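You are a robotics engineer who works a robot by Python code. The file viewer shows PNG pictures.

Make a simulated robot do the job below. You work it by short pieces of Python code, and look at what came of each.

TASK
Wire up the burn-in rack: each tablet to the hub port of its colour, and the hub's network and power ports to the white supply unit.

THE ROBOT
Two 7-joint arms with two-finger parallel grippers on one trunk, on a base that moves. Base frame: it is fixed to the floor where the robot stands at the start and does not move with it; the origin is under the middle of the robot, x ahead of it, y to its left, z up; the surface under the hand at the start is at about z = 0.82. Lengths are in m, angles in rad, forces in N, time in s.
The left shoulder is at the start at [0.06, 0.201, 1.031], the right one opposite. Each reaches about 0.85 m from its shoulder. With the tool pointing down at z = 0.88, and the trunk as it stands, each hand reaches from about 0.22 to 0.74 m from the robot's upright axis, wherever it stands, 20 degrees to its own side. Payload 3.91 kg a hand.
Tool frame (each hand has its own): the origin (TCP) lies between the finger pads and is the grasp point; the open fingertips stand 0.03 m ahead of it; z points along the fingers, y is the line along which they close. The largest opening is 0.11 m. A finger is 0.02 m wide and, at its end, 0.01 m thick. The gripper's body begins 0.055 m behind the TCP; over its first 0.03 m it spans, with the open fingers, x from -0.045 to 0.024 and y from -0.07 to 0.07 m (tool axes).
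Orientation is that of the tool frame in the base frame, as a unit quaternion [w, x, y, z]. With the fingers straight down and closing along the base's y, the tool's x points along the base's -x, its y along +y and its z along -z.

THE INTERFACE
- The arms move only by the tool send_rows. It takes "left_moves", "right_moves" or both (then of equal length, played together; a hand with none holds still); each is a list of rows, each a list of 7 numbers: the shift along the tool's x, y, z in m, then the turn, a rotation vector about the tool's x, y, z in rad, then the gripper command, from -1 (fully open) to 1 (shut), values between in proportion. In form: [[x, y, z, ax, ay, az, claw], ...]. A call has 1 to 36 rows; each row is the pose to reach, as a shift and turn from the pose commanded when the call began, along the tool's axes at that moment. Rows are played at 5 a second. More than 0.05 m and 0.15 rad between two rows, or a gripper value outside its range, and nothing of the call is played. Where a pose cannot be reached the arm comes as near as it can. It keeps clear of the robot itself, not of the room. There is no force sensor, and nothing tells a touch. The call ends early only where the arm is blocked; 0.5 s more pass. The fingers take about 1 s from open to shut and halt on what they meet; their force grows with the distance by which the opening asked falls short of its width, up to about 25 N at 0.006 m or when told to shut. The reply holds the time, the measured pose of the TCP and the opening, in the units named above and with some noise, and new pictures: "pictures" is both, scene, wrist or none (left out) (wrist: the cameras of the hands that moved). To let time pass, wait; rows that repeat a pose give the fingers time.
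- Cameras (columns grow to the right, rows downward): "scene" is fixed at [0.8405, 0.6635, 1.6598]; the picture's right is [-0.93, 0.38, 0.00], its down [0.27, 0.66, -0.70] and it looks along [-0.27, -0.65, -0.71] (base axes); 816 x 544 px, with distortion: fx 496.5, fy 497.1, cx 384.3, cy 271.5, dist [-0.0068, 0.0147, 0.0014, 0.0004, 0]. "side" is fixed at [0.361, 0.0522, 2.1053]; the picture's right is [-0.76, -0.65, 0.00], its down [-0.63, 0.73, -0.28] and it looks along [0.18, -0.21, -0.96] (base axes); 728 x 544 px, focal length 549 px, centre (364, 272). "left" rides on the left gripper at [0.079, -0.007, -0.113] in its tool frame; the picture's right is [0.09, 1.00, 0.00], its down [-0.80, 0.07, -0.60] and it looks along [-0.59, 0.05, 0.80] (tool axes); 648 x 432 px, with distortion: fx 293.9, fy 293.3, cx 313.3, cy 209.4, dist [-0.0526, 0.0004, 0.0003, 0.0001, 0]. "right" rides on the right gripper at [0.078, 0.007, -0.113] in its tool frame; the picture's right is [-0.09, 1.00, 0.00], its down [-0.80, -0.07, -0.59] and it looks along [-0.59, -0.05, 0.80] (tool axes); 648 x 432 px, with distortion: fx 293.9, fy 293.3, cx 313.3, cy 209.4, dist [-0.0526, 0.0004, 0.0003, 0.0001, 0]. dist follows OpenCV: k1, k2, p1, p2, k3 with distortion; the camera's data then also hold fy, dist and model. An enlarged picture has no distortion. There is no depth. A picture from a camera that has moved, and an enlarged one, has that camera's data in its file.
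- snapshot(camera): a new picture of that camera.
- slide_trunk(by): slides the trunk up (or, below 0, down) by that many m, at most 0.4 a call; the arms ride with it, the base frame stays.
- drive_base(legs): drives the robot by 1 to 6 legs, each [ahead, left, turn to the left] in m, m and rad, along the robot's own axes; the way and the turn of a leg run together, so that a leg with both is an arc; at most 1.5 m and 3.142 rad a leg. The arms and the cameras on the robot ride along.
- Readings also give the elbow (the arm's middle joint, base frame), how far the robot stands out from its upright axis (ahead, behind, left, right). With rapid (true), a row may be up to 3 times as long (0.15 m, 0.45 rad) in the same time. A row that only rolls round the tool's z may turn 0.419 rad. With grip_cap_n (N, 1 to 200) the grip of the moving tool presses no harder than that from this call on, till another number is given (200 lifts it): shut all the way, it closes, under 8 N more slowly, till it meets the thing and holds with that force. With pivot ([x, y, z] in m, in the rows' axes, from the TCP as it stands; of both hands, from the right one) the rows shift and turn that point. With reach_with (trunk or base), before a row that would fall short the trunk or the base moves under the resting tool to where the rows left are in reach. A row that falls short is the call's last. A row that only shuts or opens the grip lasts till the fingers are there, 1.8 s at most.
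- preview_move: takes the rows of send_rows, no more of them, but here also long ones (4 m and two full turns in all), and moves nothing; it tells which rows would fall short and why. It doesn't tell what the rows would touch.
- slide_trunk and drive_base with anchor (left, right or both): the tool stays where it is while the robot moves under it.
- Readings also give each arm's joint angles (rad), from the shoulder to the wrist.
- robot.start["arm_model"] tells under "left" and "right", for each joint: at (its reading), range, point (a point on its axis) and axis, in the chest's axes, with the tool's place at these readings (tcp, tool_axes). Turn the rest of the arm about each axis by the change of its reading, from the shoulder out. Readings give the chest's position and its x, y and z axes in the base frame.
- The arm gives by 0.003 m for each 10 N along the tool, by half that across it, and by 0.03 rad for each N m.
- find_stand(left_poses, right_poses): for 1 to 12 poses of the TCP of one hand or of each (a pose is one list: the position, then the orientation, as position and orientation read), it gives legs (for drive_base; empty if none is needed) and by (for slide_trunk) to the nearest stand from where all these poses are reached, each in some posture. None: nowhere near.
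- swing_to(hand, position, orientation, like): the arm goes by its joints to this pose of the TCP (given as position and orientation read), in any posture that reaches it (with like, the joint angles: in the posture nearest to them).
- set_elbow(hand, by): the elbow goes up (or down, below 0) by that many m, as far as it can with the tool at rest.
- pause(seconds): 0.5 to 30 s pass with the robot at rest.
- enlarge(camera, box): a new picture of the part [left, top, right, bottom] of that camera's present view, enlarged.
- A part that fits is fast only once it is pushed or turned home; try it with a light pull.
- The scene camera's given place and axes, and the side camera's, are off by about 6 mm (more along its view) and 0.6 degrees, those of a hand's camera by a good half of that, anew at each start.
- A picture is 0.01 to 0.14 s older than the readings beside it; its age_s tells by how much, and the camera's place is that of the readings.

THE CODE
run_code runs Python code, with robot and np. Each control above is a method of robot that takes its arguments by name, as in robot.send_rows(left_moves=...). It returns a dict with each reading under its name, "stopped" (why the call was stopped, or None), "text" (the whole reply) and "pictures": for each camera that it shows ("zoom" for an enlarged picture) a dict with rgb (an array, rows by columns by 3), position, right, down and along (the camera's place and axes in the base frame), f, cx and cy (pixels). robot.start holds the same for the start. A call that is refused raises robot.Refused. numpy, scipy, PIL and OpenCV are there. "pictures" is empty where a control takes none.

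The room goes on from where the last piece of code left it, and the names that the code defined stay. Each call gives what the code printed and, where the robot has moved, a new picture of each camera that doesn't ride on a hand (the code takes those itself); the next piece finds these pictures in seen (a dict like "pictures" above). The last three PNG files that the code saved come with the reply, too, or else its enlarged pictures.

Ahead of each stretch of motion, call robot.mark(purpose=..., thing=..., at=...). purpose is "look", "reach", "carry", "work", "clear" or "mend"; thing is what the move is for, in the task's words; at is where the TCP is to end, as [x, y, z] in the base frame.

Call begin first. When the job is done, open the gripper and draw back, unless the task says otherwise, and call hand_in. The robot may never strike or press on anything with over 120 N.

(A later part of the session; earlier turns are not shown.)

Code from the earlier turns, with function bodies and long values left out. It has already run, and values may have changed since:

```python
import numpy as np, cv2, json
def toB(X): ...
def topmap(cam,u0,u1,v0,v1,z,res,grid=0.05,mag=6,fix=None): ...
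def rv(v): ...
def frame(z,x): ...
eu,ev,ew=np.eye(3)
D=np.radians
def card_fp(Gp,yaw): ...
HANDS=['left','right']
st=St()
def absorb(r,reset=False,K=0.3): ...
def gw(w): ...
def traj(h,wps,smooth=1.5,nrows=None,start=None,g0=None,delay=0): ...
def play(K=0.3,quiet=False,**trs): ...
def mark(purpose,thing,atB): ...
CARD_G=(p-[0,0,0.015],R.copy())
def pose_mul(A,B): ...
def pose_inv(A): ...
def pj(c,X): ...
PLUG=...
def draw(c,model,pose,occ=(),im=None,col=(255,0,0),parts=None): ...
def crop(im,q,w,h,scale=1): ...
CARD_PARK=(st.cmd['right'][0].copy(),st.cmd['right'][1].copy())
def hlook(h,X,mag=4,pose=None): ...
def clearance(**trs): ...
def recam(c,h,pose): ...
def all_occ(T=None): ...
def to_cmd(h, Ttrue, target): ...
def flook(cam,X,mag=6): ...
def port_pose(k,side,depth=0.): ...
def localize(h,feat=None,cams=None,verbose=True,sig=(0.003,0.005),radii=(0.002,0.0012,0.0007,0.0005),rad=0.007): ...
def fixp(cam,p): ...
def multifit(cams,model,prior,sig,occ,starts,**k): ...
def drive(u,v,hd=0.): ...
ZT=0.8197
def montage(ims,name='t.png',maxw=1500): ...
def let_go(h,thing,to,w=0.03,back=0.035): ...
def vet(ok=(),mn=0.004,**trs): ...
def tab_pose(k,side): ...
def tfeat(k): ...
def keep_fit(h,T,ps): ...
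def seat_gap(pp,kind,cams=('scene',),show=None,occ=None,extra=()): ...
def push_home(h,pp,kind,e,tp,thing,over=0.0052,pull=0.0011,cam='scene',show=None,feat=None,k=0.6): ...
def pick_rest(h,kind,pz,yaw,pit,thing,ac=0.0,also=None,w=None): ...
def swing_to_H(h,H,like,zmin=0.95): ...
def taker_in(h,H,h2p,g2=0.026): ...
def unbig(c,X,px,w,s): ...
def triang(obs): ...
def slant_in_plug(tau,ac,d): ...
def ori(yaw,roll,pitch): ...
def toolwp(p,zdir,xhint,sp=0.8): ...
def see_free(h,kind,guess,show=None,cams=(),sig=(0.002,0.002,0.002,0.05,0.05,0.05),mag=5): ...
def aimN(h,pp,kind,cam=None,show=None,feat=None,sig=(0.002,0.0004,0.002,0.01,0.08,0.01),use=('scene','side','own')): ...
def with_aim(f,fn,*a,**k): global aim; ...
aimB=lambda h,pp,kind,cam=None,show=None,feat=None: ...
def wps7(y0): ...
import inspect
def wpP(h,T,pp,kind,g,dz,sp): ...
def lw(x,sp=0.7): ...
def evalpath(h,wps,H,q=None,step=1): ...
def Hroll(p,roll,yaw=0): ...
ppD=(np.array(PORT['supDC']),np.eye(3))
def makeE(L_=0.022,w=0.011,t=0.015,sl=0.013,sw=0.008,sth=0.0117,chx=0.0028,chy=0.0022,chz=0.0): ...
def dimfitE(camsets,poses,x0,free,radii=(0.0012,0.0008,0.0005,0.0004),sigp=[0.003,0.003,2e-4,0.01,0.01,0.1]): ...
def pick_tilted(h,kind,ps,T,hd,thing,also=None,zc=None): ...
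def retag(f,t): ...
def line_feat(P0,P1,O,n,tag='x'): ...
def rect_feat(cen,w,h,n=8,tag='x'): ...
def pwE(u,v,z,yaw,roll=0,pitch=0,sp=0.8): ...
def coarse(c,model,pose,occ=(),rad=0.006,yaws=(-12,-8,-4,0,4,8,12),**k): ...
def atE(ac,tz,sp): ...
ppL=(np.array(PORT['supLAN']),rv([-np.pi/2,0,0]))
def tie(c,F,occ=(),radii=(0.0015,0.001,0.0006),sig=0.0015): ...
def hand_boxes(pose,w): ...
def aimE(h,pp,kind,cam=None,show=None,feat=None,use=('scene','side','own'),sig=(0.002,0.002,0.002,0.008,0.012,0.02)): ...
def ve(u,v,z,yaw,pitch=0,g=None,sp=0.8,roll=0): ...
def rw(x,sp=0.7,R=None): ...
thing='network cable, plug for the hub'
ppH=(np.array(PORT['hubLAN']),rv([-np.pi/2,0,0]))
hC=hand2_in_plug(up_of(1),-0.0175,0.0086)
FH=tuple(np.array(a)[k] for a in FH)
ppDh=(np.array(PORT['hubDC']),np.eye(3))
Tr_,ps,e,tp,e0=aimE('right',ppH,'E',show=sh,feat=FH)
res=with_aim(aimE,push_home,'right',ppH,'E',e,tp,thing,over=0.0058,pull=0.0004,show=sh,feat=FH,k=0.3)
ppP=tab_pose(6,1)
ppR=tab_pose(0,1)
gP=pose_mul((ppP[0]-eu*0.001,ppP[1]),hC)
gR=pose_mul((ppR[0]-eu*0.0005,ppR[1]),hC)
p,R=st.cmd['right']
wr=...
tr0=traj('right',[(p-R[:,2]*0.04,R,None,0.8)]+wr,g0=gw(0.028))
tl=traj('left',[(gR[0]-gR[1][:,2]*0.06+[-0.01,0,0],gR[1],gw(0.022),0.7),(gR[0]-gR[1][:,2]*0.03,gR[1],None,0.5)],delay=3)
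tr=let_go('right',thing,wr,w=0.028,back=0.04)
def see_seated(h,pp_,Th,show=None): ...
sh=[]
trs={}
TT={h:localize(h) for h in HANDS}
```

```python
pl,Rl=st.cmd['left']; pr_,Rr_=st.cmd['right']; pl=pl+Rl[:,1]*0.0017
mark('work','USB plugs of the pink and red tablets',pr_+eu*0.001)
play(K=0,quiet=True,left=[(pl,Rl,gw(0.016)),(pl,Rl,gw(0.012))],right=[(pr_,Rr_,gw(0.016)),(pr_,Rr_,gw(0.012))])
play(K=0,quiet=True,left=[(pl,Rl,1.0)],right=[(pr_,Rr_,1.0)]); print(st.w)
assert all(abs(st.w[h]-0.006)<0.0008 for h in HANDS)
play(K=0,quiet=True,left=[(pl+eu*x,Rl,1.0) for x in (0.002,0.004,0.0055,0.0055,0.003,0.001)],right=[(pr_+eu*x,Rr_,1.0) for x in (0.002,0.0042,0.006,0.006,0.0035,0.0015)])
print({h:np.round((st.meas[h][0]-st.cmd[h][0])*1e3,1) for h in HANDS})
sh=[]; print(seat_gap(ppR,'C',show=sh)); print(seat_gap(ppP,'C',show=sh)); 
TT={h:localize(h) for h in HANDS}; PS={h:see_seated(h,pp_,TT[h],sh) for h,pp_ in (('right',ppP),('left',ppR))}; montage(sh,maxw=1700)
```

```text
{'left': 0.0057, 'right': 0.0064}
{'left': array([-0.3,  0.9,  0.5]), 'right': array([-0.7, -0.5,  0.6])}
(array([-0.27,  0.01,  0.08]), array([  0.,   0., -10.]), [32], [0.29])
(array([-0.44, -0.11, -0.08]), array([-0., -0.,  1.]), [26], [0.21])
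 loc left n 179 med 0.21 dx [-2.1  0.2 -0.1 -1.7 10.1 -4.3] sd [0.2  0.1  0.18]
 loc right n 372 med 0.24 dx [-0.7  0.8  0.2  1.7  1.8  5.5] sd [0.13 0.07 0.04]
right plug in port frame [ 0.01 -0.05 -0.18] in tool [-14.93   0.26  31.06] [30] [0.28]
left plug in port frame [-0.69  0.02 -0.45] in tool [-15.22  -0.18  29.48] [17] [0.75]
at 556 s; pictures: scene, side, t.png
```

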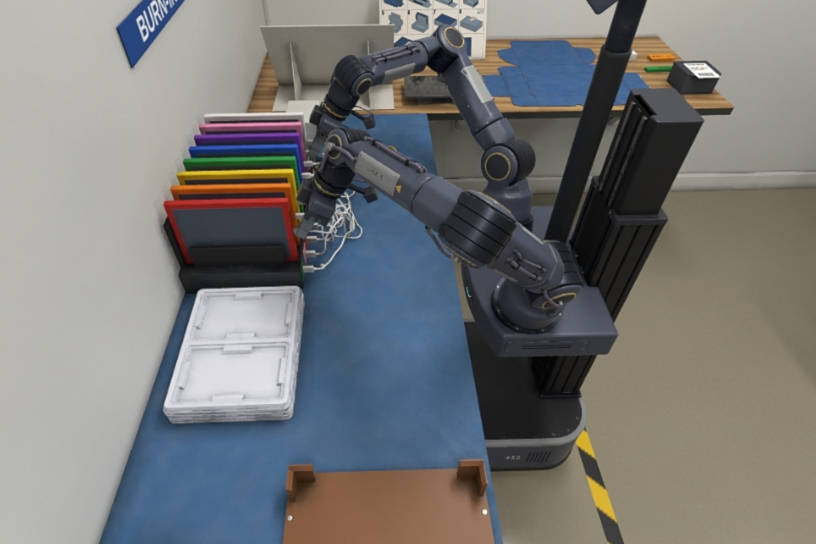

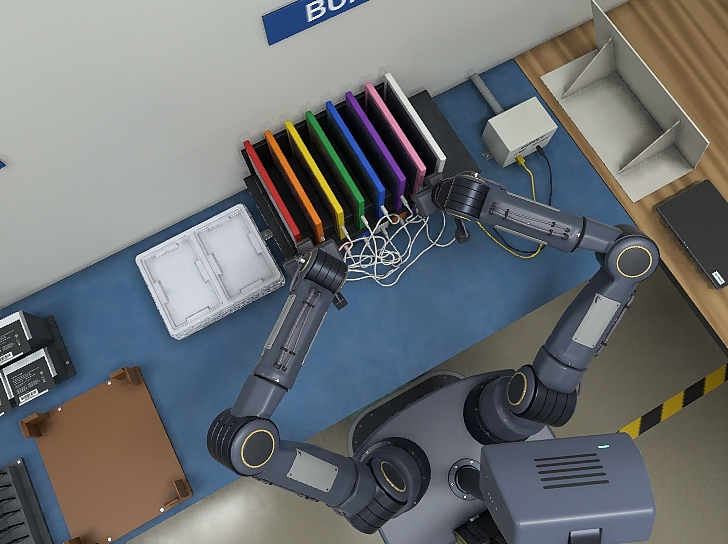

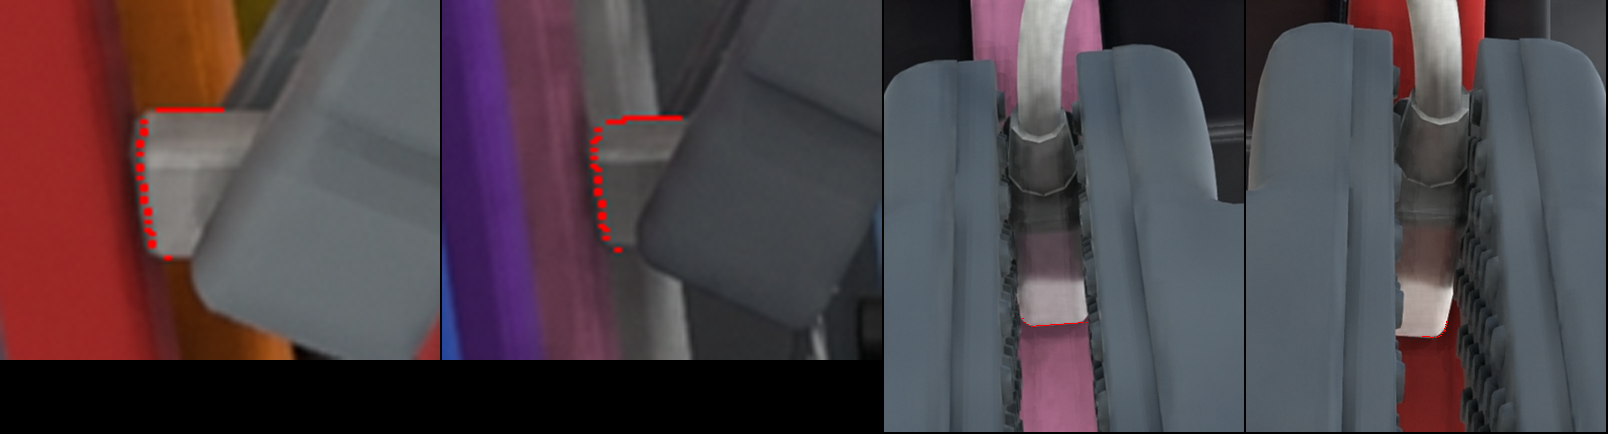

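```python
print(CARD_G); print(CARD_PARK)
for t,cmd,meas,r in st.log[:14]:
    print(round(t,1),'R',np.round(cmd['right'][0],3),np.round(cmd['right'][1][:,2],2),np.round(r['right_joint angles'],2),r['right_grip_width'],'| L',np.round(cmd['left'][0],3),np.round(r['left_joint angles'],2),'chest',np.round(toB(np.array(r['chest position'])),3))
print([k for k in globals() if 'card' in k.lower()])
s0=robot.start['pictures']; montage([s0['scene']['rgb'],s0['side']['rgb']],maxw=1600)
```

```text
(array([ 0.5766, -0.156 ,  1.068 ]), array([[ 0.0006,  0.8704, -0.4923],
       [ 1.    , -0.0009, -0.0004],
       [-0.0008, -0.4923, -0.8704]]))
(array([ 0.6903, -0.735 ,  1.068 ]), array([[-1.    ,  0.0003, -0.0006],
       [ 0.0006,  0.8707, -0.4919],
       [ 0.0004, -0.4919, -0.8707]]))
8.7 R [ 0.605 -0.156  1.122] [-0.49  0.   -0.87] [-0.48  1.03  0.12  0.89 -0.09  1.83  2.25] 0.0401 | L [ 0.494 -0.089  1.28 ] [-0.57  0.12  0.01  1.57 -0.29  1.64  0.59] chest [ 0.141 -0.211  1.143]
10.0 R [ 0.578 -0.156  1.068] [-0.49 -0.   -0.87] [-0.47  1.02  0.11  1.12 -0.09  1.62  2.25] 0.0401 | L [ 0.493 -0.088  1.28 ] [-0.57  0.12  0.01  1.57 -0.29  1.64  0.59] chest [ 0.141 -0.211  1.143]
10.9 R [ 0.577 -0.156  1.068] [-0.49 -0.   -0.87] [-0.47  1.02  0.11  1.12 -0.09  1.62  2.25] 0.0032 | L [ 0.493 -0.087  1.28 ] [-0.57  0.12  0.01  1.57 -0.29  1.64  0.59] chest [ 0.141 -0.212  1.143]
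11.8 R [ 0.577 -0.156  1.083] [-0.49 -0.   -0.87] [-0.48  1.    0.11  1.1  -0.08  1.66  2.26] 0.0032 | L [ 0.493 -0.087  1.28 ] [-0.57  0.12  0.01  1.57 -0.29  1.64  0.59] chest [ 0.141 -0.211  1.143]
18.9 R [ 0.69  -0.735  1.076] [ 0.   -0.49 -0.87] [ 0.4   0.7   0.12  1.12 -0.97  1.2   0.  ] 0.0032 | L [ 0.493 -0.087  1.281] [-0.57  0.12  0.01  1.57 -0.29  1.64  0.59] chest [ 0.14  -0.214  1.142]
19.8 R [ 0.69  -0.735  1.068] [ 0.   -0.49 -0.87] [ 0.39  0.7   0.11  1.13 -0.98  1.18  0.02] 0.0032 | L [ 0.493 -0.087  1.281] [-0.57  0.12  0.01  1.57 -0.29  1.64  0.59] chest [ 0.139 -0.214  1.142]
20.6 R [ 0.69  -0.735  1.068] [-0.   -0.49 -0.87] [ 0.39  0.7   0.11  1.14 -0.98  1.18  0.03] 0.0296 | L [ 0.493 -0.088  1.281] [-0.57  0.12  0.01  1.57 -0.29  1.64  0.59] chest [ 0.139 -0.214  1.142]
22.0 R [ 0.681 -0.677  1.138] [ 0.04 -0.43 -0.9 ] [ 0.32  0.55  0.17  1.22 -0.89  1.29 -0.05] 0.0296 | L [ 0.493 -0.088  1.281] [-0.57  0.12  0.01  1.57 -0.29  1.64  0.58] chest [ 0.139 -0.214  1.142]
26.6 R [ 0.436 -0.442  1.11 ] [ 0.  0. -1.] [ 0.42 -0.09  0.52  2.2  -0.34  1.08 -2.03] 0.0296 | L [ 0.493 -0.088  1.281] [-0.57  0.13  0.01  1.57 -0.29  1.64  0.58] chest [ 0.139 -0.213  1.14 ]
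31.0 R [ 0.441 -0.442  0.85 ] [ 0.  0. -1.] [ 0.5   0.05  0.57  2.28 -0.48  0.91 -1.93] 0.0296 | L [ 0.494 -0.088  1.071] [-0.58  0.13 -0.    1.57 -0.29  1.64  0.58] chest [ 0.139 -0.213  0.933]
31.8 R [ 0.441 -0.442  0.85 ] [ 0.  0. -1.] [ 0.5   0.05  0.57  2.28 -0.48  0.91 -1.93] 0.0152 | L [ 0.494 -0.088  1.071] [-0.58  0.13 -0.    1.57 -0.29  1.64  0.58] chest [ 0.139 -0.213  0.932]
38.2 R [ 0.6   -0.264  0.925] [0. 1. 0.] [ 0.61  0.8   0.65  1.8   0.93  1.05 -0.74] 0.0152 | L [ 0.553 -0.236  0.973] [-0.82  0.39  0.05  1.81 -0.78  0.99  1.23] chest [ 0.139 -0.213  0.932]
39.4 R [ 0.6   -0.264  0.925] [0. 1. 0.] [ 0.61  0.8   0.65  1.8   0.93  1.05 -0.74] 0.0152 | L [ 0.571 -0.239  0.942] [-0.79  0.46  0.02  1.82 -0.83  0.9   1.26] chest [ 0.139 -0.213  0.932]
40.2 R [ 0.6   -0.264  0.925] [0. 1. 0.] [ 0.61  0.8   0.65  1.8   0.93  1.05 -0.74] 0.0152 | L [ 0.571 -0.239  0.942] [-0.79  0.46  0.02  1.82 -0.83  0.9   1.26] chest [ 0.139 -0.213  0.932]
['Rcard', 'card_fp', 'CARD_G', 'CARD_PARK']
at 556 s; pictures: t.png
```

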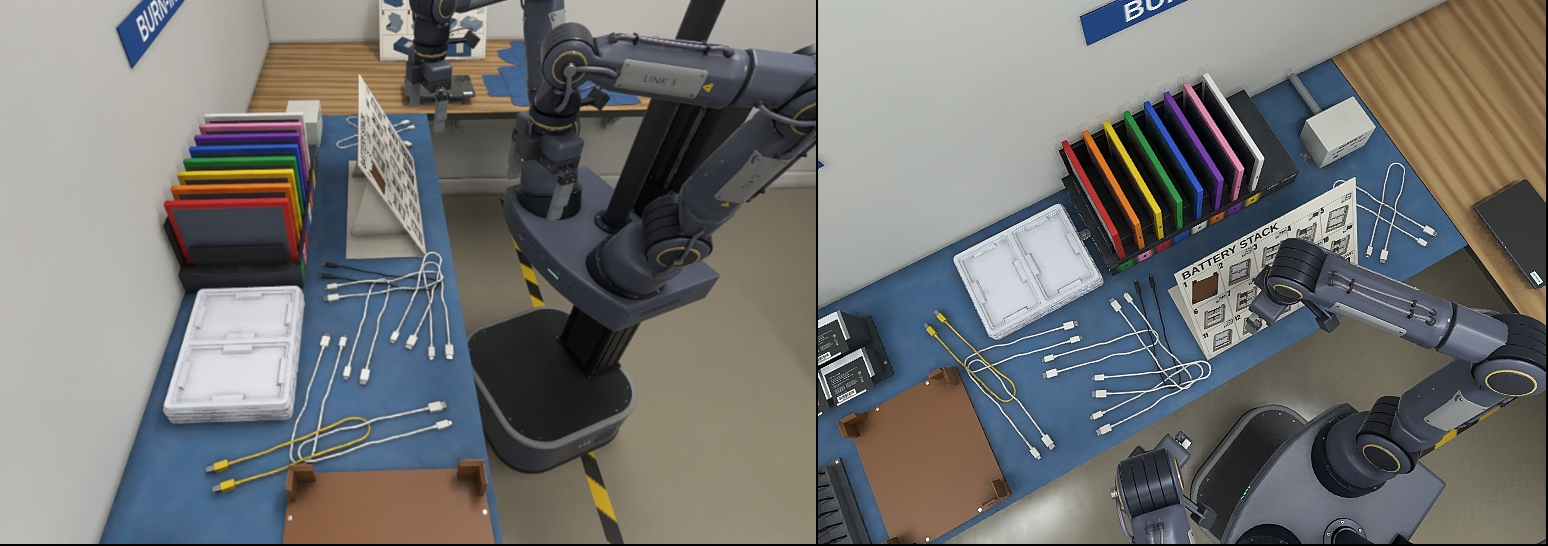

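```python
pl,Rl=st.cmd['left']; pr_,Rr_=st.cmd['right']
mark('clear','USB plugs of the pink and red tablets',pr_-Rr_[:,2]*0.04)
play(K=0,quiet=True,left=[(pl,Rl,gw(0.024))],right=[(pr_,Rr_,gw(0.024))]); print(st.w)
Rdown=frame([0,0,-1],[-1,0,0])
tl=traj('left',[(pl-Rl[:,2]*0.045,Rl,None,0.7),(np.array([0.60,0.20,1.05]),rv([0,D(-15),0])@Rdown,None,0.8),(np.array([0.52,0.38,1.06]),Rdown,gw(0.05),0.8)])
tr=traj('right',[(pr_-Rr_[:,2]*0.045,Rr_,None,0.7),(np.array([0.61,-0.27,1.05]),rv([0,D(-18),0])@Rdown,None,0.8),(np.array([0.54,-0.45,1.05]),CARD_PARK[1],gw(0.04),0.8)])
assert vet(left=tl,right=tr); play(K=0.15,left=tl,right=tr)
montage([topmap('side',0.38,0.80,-0.62,0.2,ZT+0.003,0.0005,fix=fixp)],'a.png',maxw=2000)
sh=[]
for k in range(8): print('tablet',k,seat_gap(tab_pose(k,1),'C',show=sh))
montage(sh,'b.png',maxw=1800)
```

```text
{'left': 0.0241, 'right': 0.0241}
  {'left': (13, 0.0, 0.37, 0.14, array([ 1.3 ,  0.03,  1.23,  1.47, -0.37,  1.63, -0.11])), 'right': (12, 0.0, 0.34, 0.11, array([ 1.32,  0.26,  1.42,  1.5 , -1.12,  1.66,  0.03]))} {'l:tablets': (0.0012, 0), 'r:tablets': (0.0012, 0)} {'left': {}, 'right': {}} every row is in reach
t=560.9 left at [0.5198 0.3805 1.0595] err mm [-0.2  0.5 -0.5] mrad [ 2.7 -3.6 -2.6] w 0.0531 q [ 1.32  0.01  1.23  1.47 -0.36  1.63 -0.12]
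t=560.9 right at [ 0.5404 -0.4498  1.0507] err mm [0.4 0.2 0.7] mrad [ 2.1 -0.6 -1.8] w 0.0399 q [ 1.34  0.3   1.5   1.49 -1.17  1.71  0.05]
tablet 0 (array([-0.45, -0.07, -0.03]), array([-3.,  1., -8.]), [96], [0.25])
tablet 1 (array([-0.35,  0.29,  0.26]), array([ -4.,   2., -10.]), [93], [0.5])
tablet 2 (array([-0.5 , -0.08, -0.09]), array([-2., -1.,  3.]), [91], [0.25])
tablet 3 (array([-0.49, -0.23, -0.2 ]), array([-1., -1.,  6.]), [88], [0.25])
tablet 4 (array([-0.4 , -0.11, -0.1 ]), array([-1., -1.,  4.]), [86], [0.26])
tablet 5 (array([-0.5 , -0.26, -0.22]), array([-2., -1.,  6.]), [84], [0.5])
tablet 6 (array([-0.57, -0.16, -0.13]), array([-2., -1.,  5.]), [82], [0.25])
tablet 7 (array([-0.54,  0.05,  0.04]), array([-1.,  1., -7.]), [79], [0.26])
at 561 s; pictures: scene, side, a.png, b.png
```

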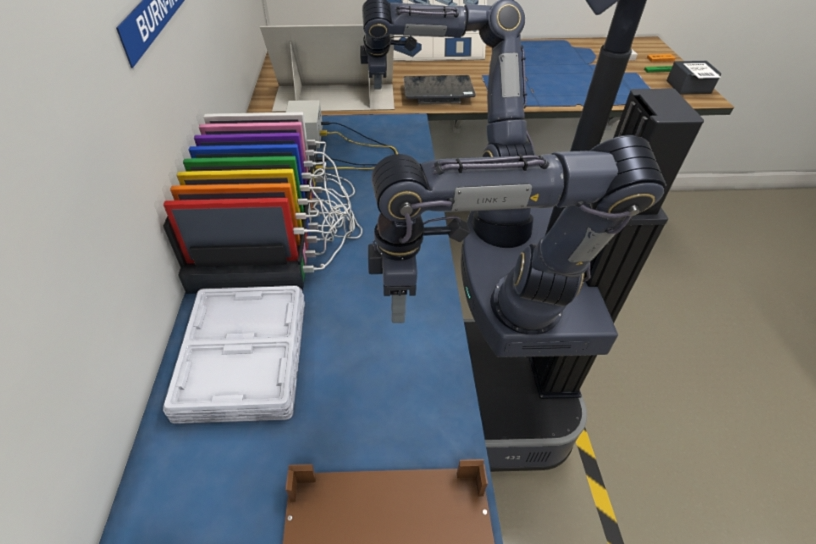

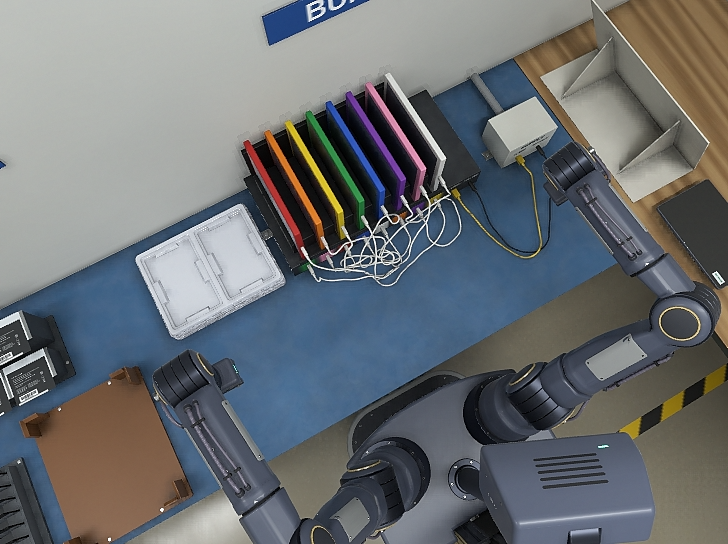

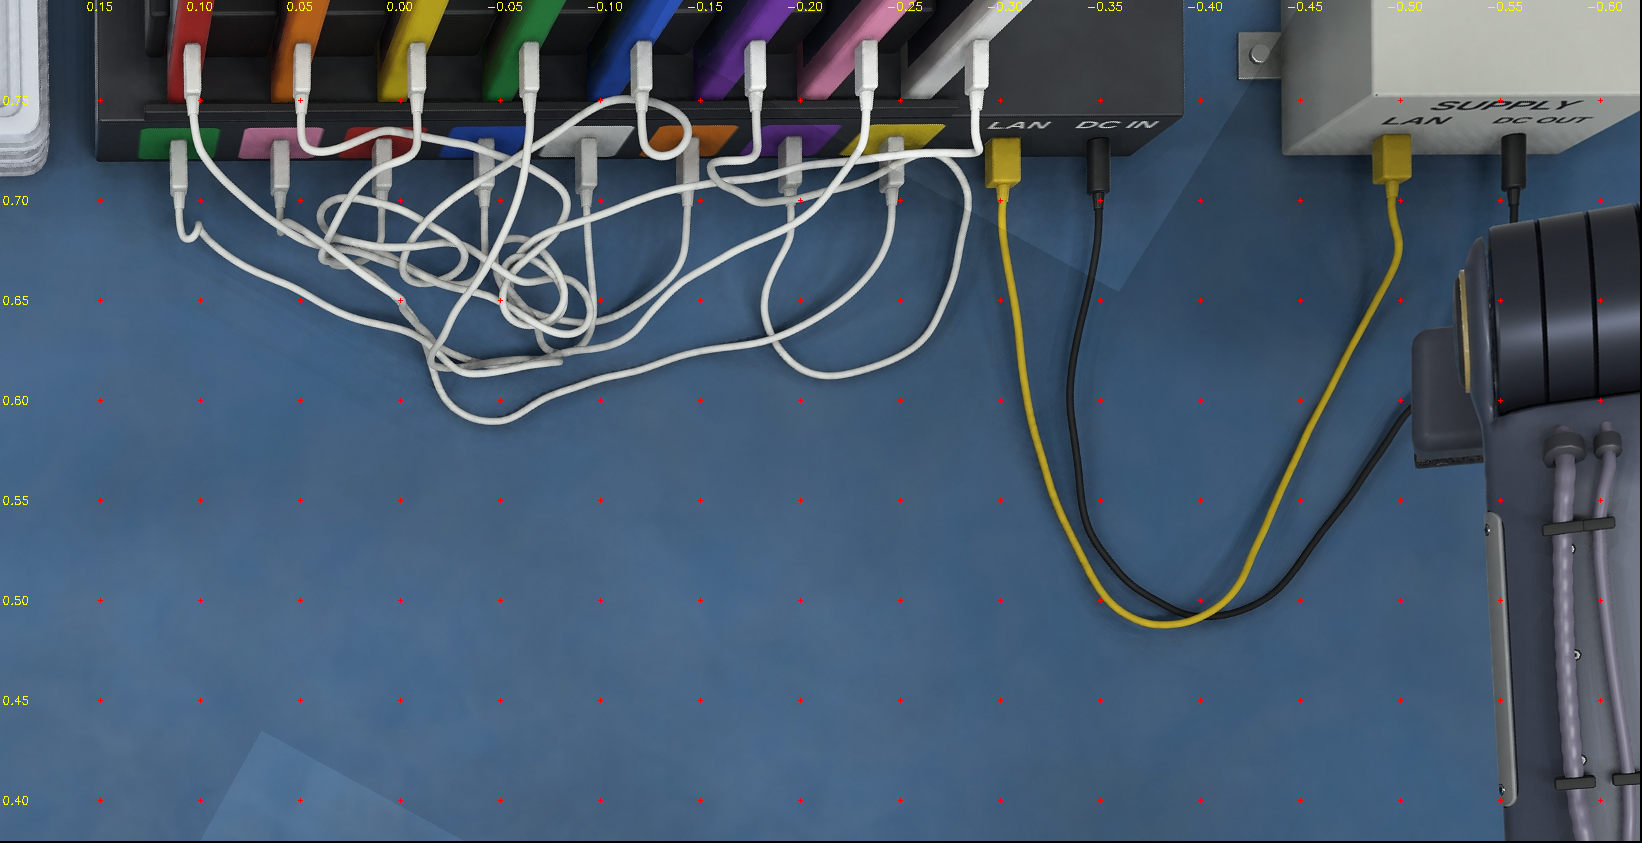

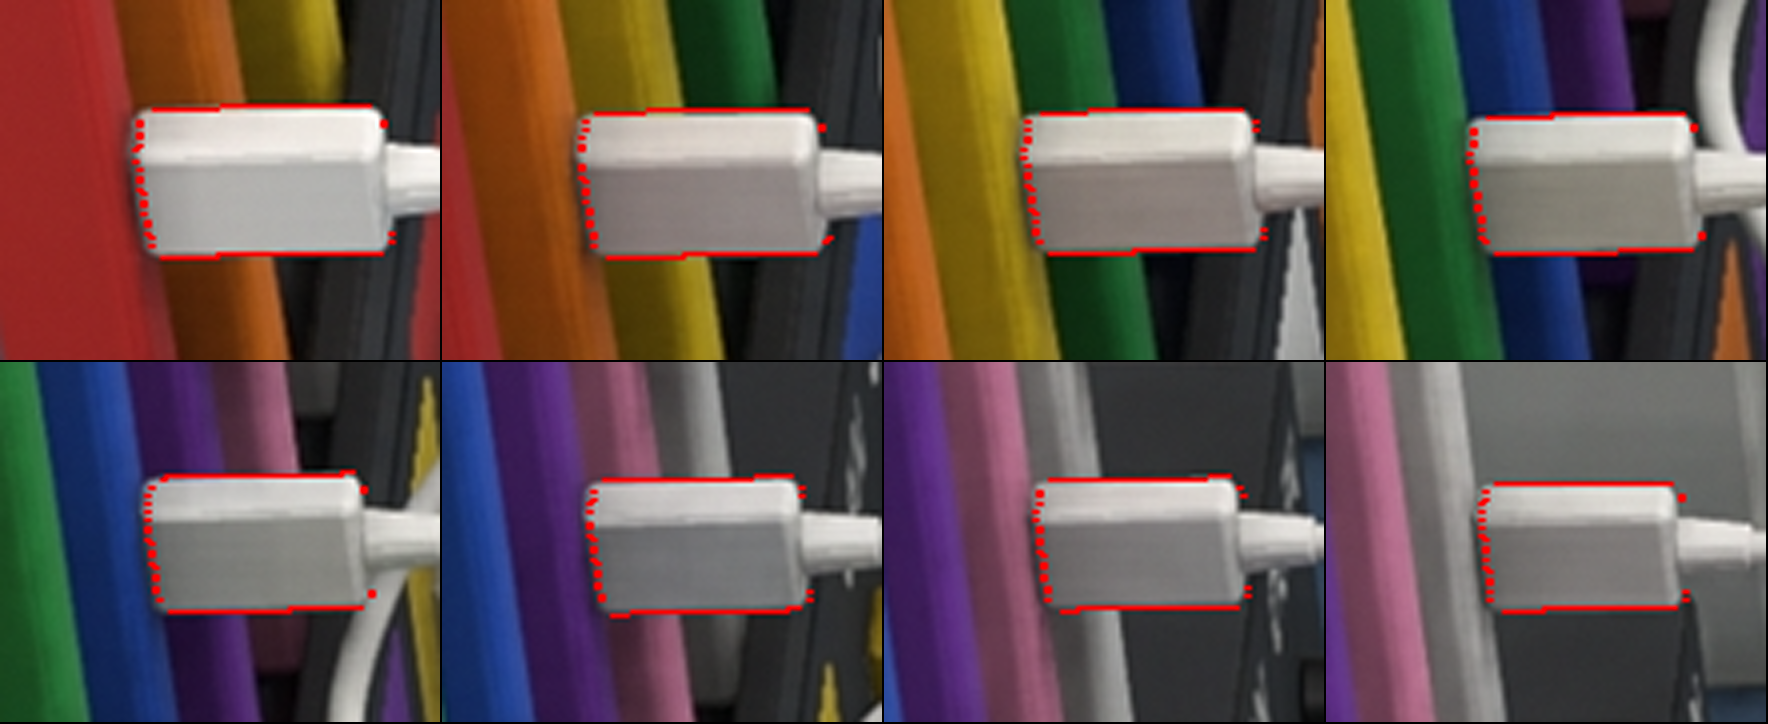

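```python
sh=[]
for k in range(8): print('hub',k,seat_gap(port_pose(k,1),'A',cams=('side',),show=sh))
for nm,pp_,kd in (('hubLAN',ppH,'E'),('hubDC',ppDh,'D'),('supLAN',ppL,'E'),('supDC',ppD,'D')): print(nm,seat_gap(pp_,kd,cams=('side',),show=sh))
montage(sh,'a.png',maxw=1800)
montage([topmap('side',0.585,0.76,-0.17,0.125,ZT+0.04,0.00016,grid=0,fix=fixp)],'b.png',maxw=2000)
montage([topmap('scene',0.585,0.75,-0.21,0.10,ZT+0.04,0.00017,grid=0,fix=fixp)],'c.png',maxw=2000)
```

```text
hub 0 (array([-0.66,  0.01, -0.12]), array([-9., -1.,  1.]), [93], [0.25])
hub 1 (array([-1.15,  0.02,  0.18]), array([ 0.,  0., -0.]), [90], [0.04])
hub 2 (array([-0.52,  0.01,  0.16]), array([ 1.,  3., -2.]), [82], [0.0])
hub 3 (array([-0.72,  0.04,  0.09]), array([-4., -0.,  2.]), [78], [0.23])
hub 4 (array([-1.06,  0.06,  0.15]), array([-10.,  -3.,   3.]), [81], [0.24])
hub 5 (array([-0.7 ,  0.06,  0.28]), array([-7.,  2., -2.]), [75], [0.26])
hub 6 (array([-0.58,  0.03,  0.1 ]), array([-13.,   1.,  -2.]), [87], [0.27])
hub 7 (array([-0.89,  0.07,  0.27]), array([-10.,   0.,  -4.]), [78], [0.48])
hubLAN (array([-0.48, -0.04, -0.12]), array([-2., -2., -0.]), [95], [0.25])
hubDC (array([-0.35, -0.09,  0.05]), array([-0.,  1.,  9.]), [76], [0.25])
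supLAN (array([-0.4 ,  0.08,  0.13]), array([-2., -3.,  2.]), [95], [0.22])
supDC (array([-0.45,  0.09, -0.07]), array([-0., -1., -4.]), [74], [0.24])
at 561 s; pictures: a.png, b.png, c.png
```

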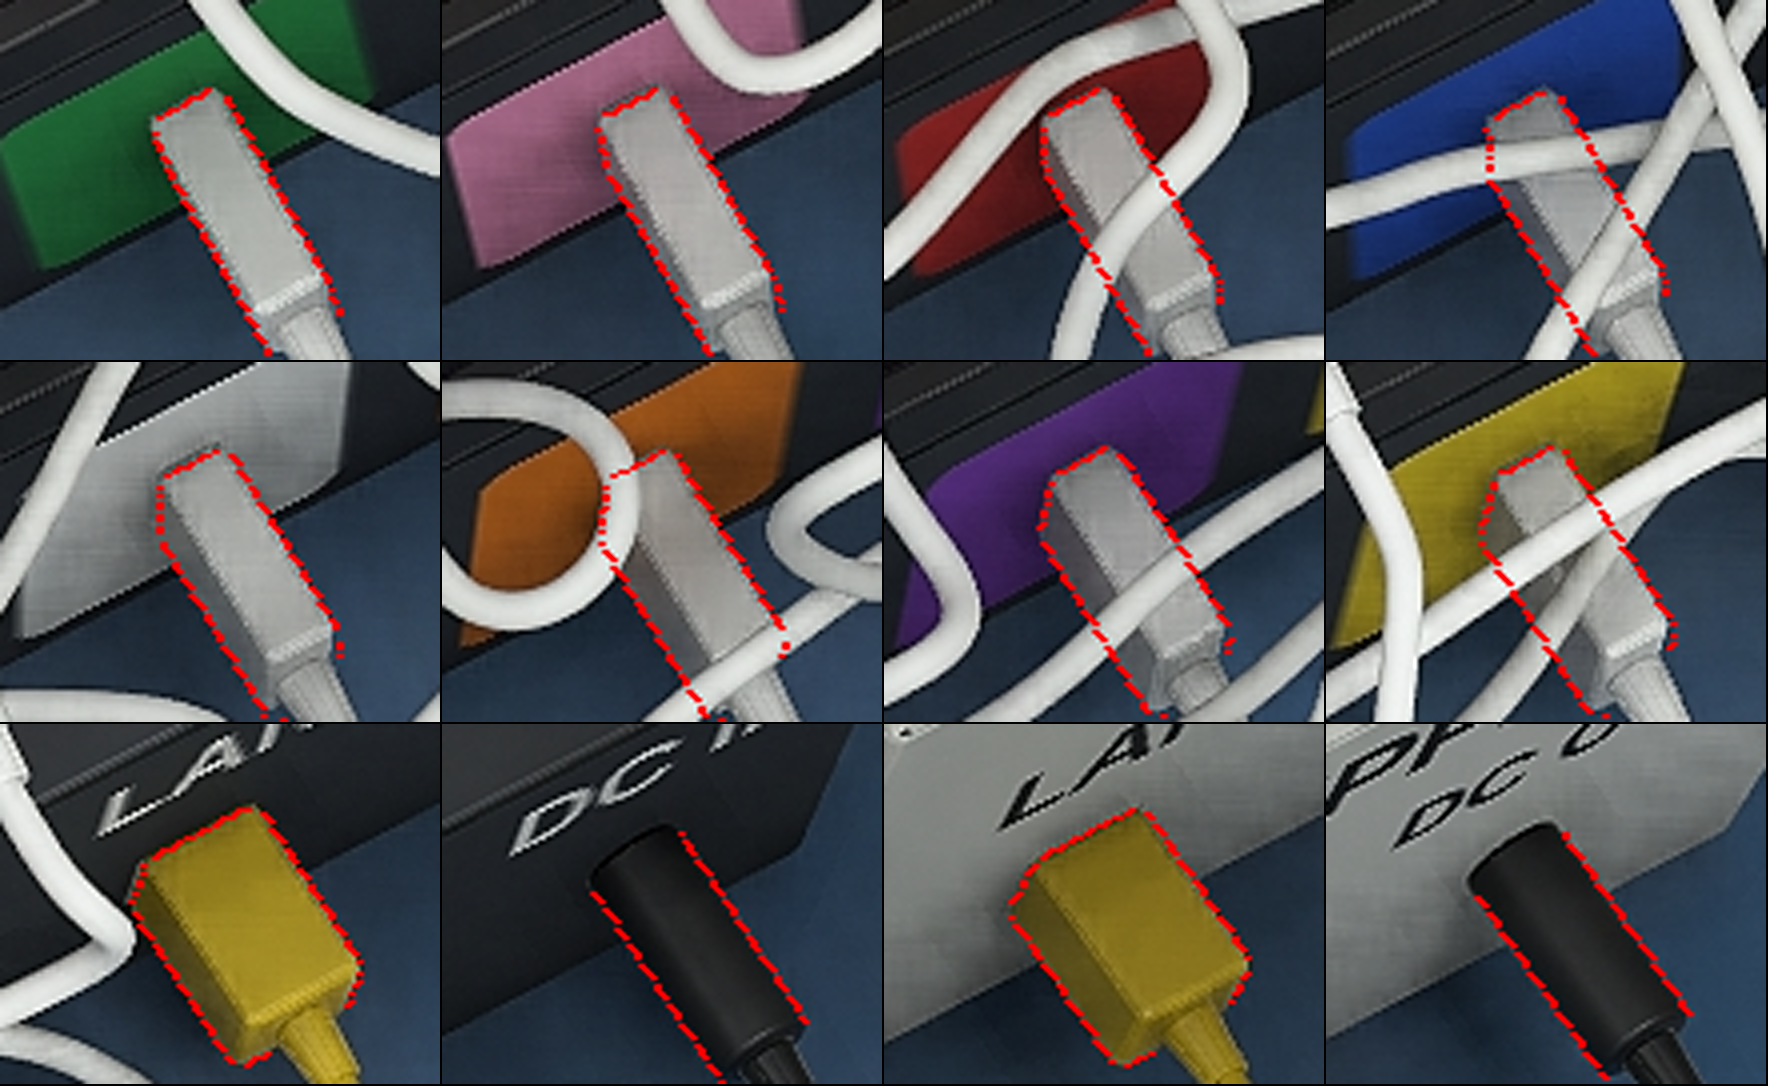

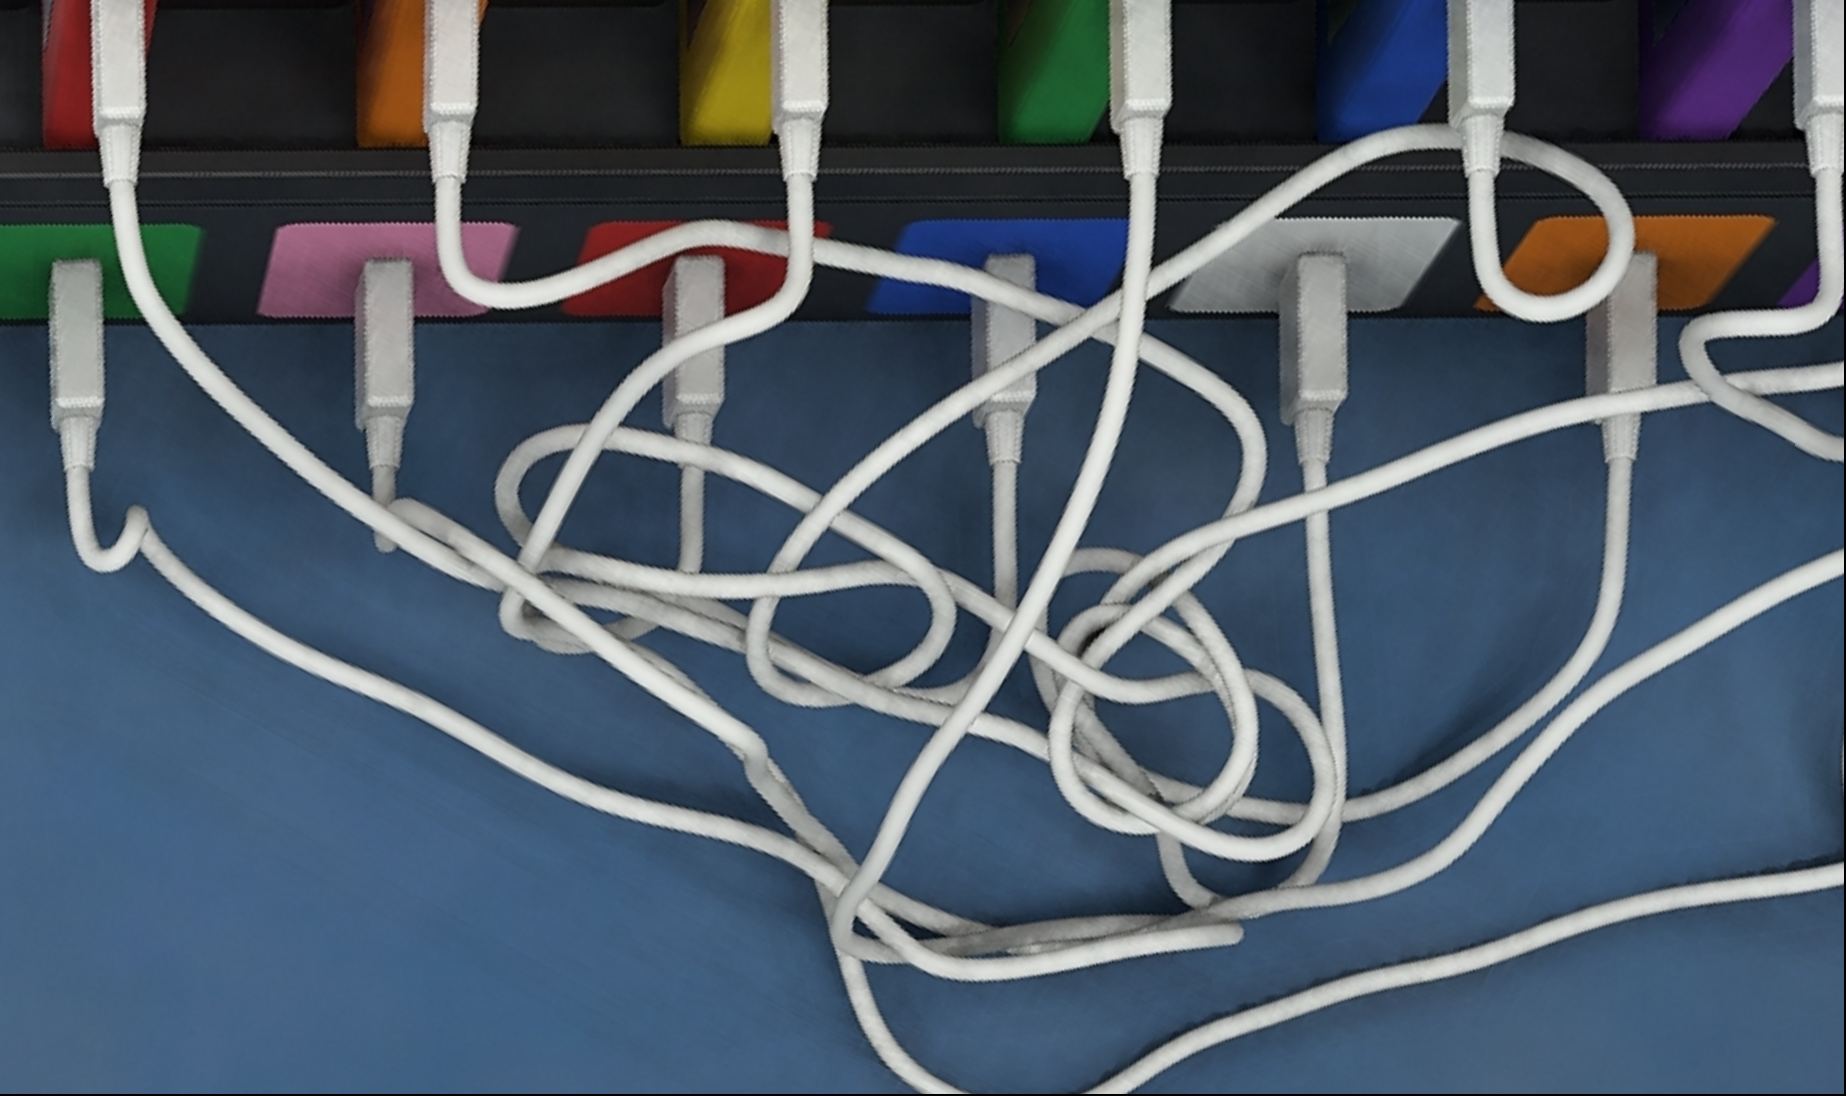

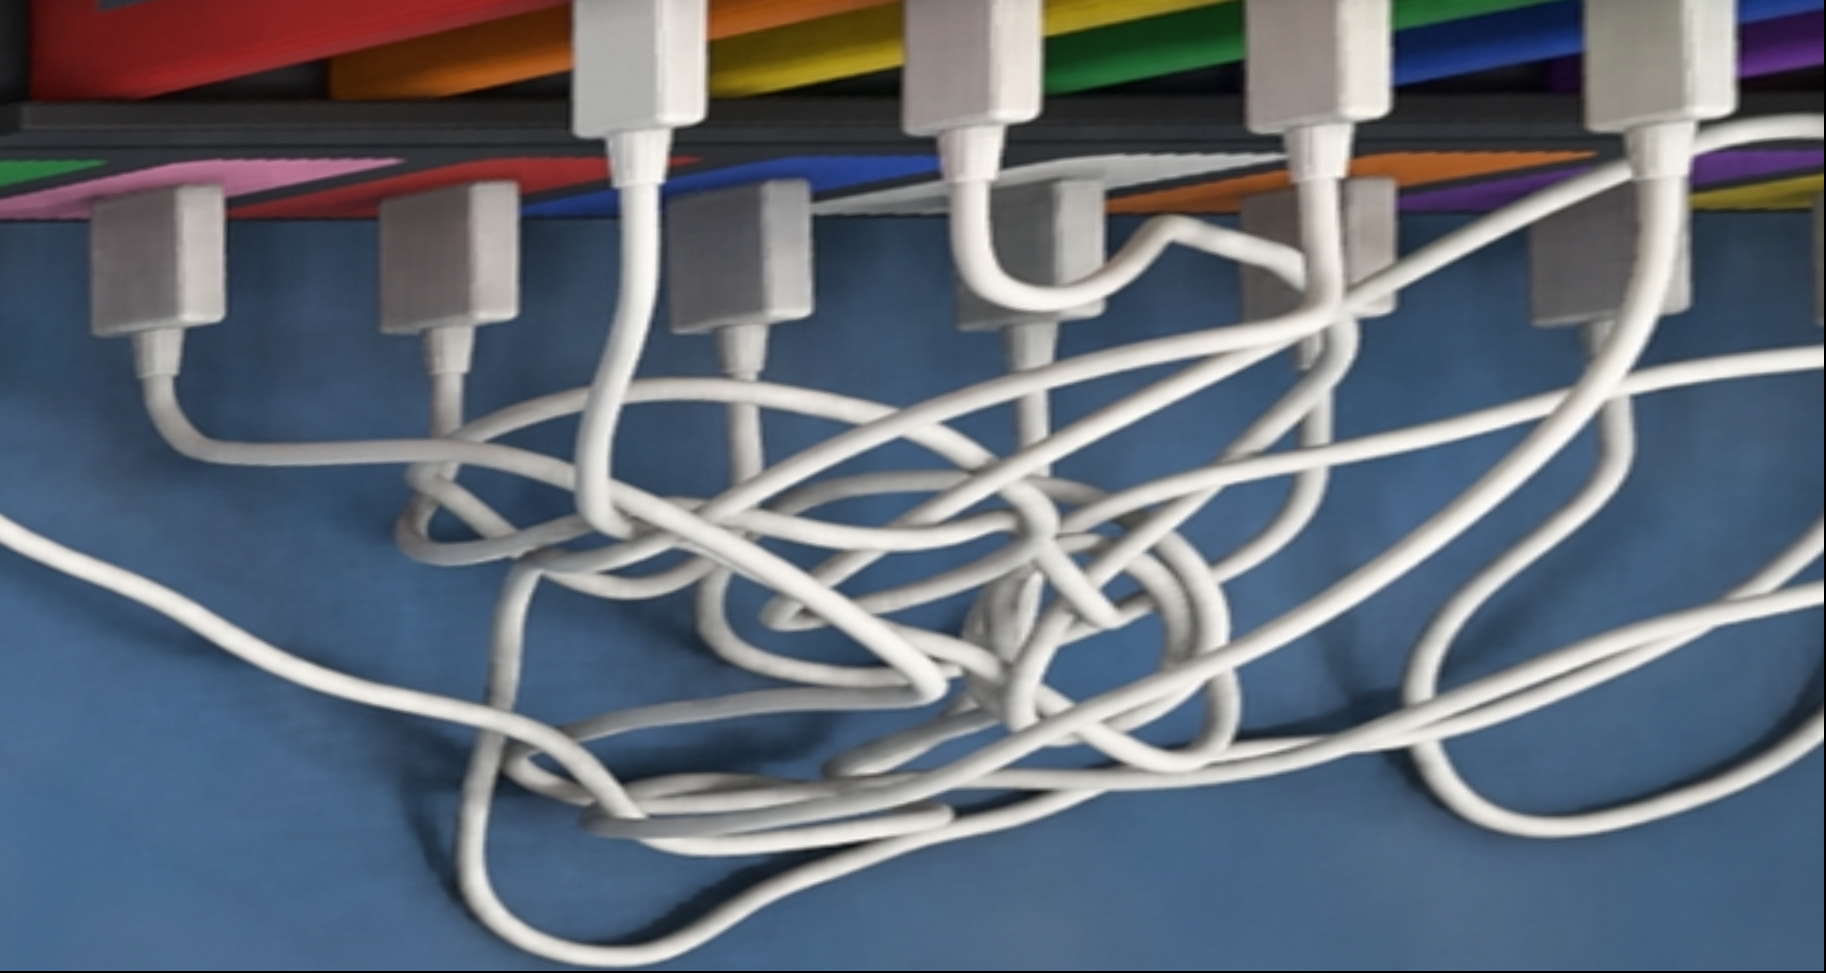

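```python
mA=PLUG['A']; print({k:v for k,v in mA.items() if np.isscalar(v)})
def strip(cam,pp_,kind,face,u0=-0.034,u1=0.004,half=0.008,res=0.00005):
    m=PLUG[kind]; c=flook(cam,pp_[0]-eu*0.012); us=np.arange(u0,u1,res); ts=np.arange(-half,half,res)
    if face=='top': X=pp_[0]+us[None,:,None]*eu+ts[:,None,None]*ev+ew*m['w']/2
    else: X=pp_[0]+us[None,:,None]*eu-ts[:,None,None]*ew+ev*m['t']/2
    q=pj(c,X.reshape(-1,3)).reshape(len(ts),len(us),2).astype(np.float32); return cv2.remap(c['rgb'],q[...,0],q[...,1],cv2.INTER_CUBIC),us
A=[];B=[]
for k in range(8):
    for cam,face,Lst,half in (('side','top',A,0.005),('scene','side',B,0.005)):
        im,us=strip(cam,port_pose(k,1),'A',face,half=half); im=im.copy()
        for u_ in (0,-mA['L']): x=int(round((u_-us[0])/0.00005)); im[:25,x]=(255,0,0); im[-25:,x]=(255,0,0)
        Lst.append(im)
montage([np.vstack(A),np.vstack(B)],maxw=1600)
```

```text
{'L': 0.024, 'w': 0.016, 't': 0.008, 'sl': 0.009, 'sw': 0.012, 'st': 0.0045}
at 561 s; pictures: t.png
```

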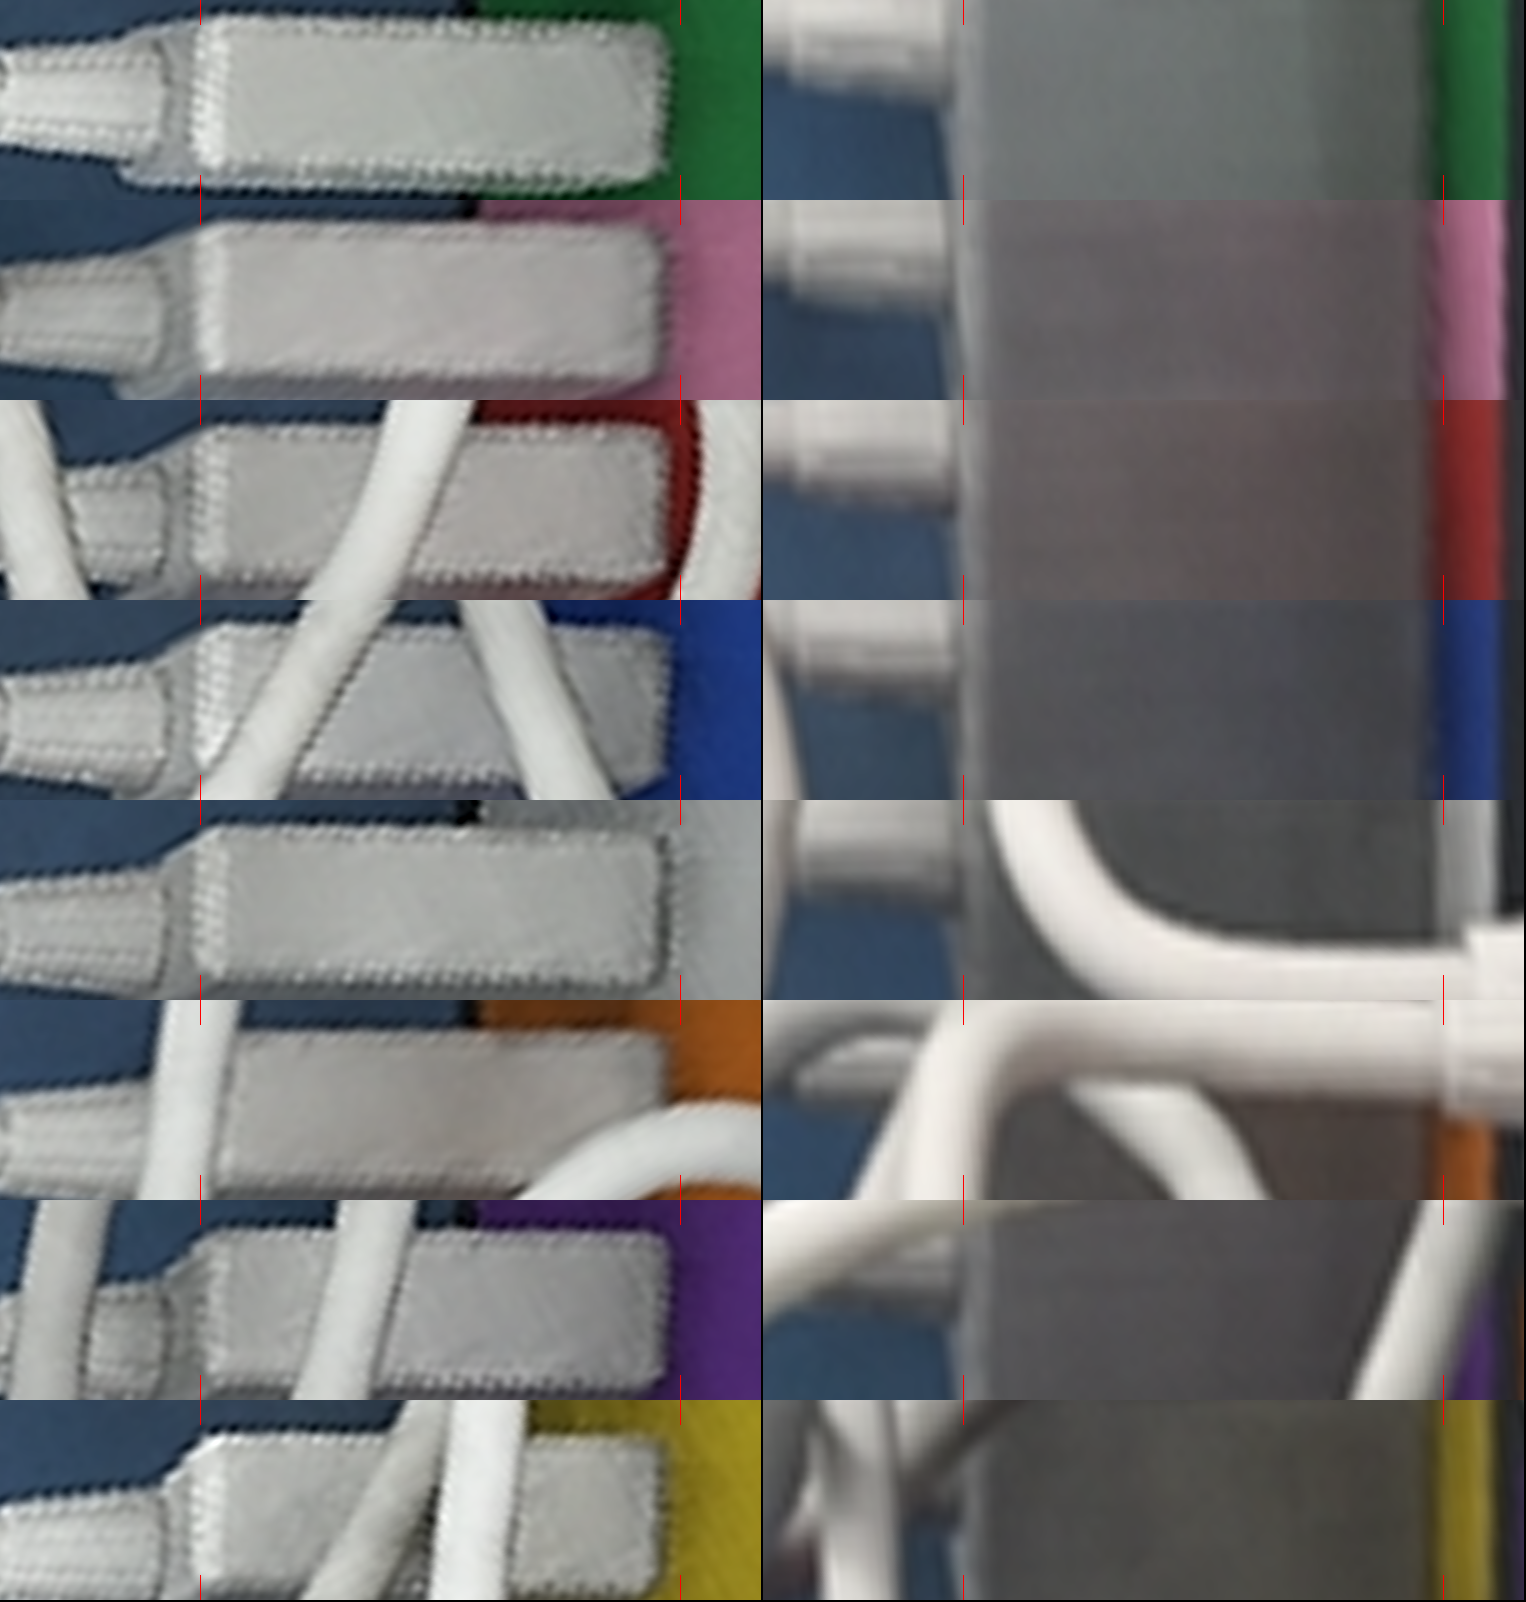

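```python
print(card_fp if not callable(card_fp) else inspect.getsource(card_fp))
thing='instruction card that stood before the rack'
mark('reach',thing,CARD_PARK[0])
z0=st.stand[3]; r=robot.slide_trunk(by=0.205); print(r['stopped']); absorb(r,K=0); dz=st.stand[3]-z0
for h in HANDS: st.cmd[h]=(st.cmd[h][0]+[0,0,dz],st.cmd[h][1])
print(dz,{h:np.round((st.meas[h][0]-st.cmd[h][0])*1e3,1) for h in HANDS})
drive(0.14,-0.21,0.0); print({h:np.round(st.cmd[h][0],3) for h in HANDS})
```

```text
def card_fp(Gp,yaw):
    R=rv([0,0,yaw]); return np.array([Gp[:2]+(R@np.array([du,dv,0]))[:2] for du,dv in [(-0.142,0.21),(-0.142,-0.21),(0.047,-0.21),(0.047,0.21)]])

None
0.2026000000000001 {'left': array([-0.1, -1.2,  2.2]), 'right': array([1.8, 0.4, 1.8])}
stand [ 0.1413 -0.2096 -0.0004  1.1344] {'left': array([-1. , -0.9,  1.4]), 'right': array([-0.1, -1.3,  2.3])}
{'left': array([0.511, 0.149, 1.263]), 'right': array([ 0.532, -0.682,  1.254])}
at 566 s; pictures: scene, side
```

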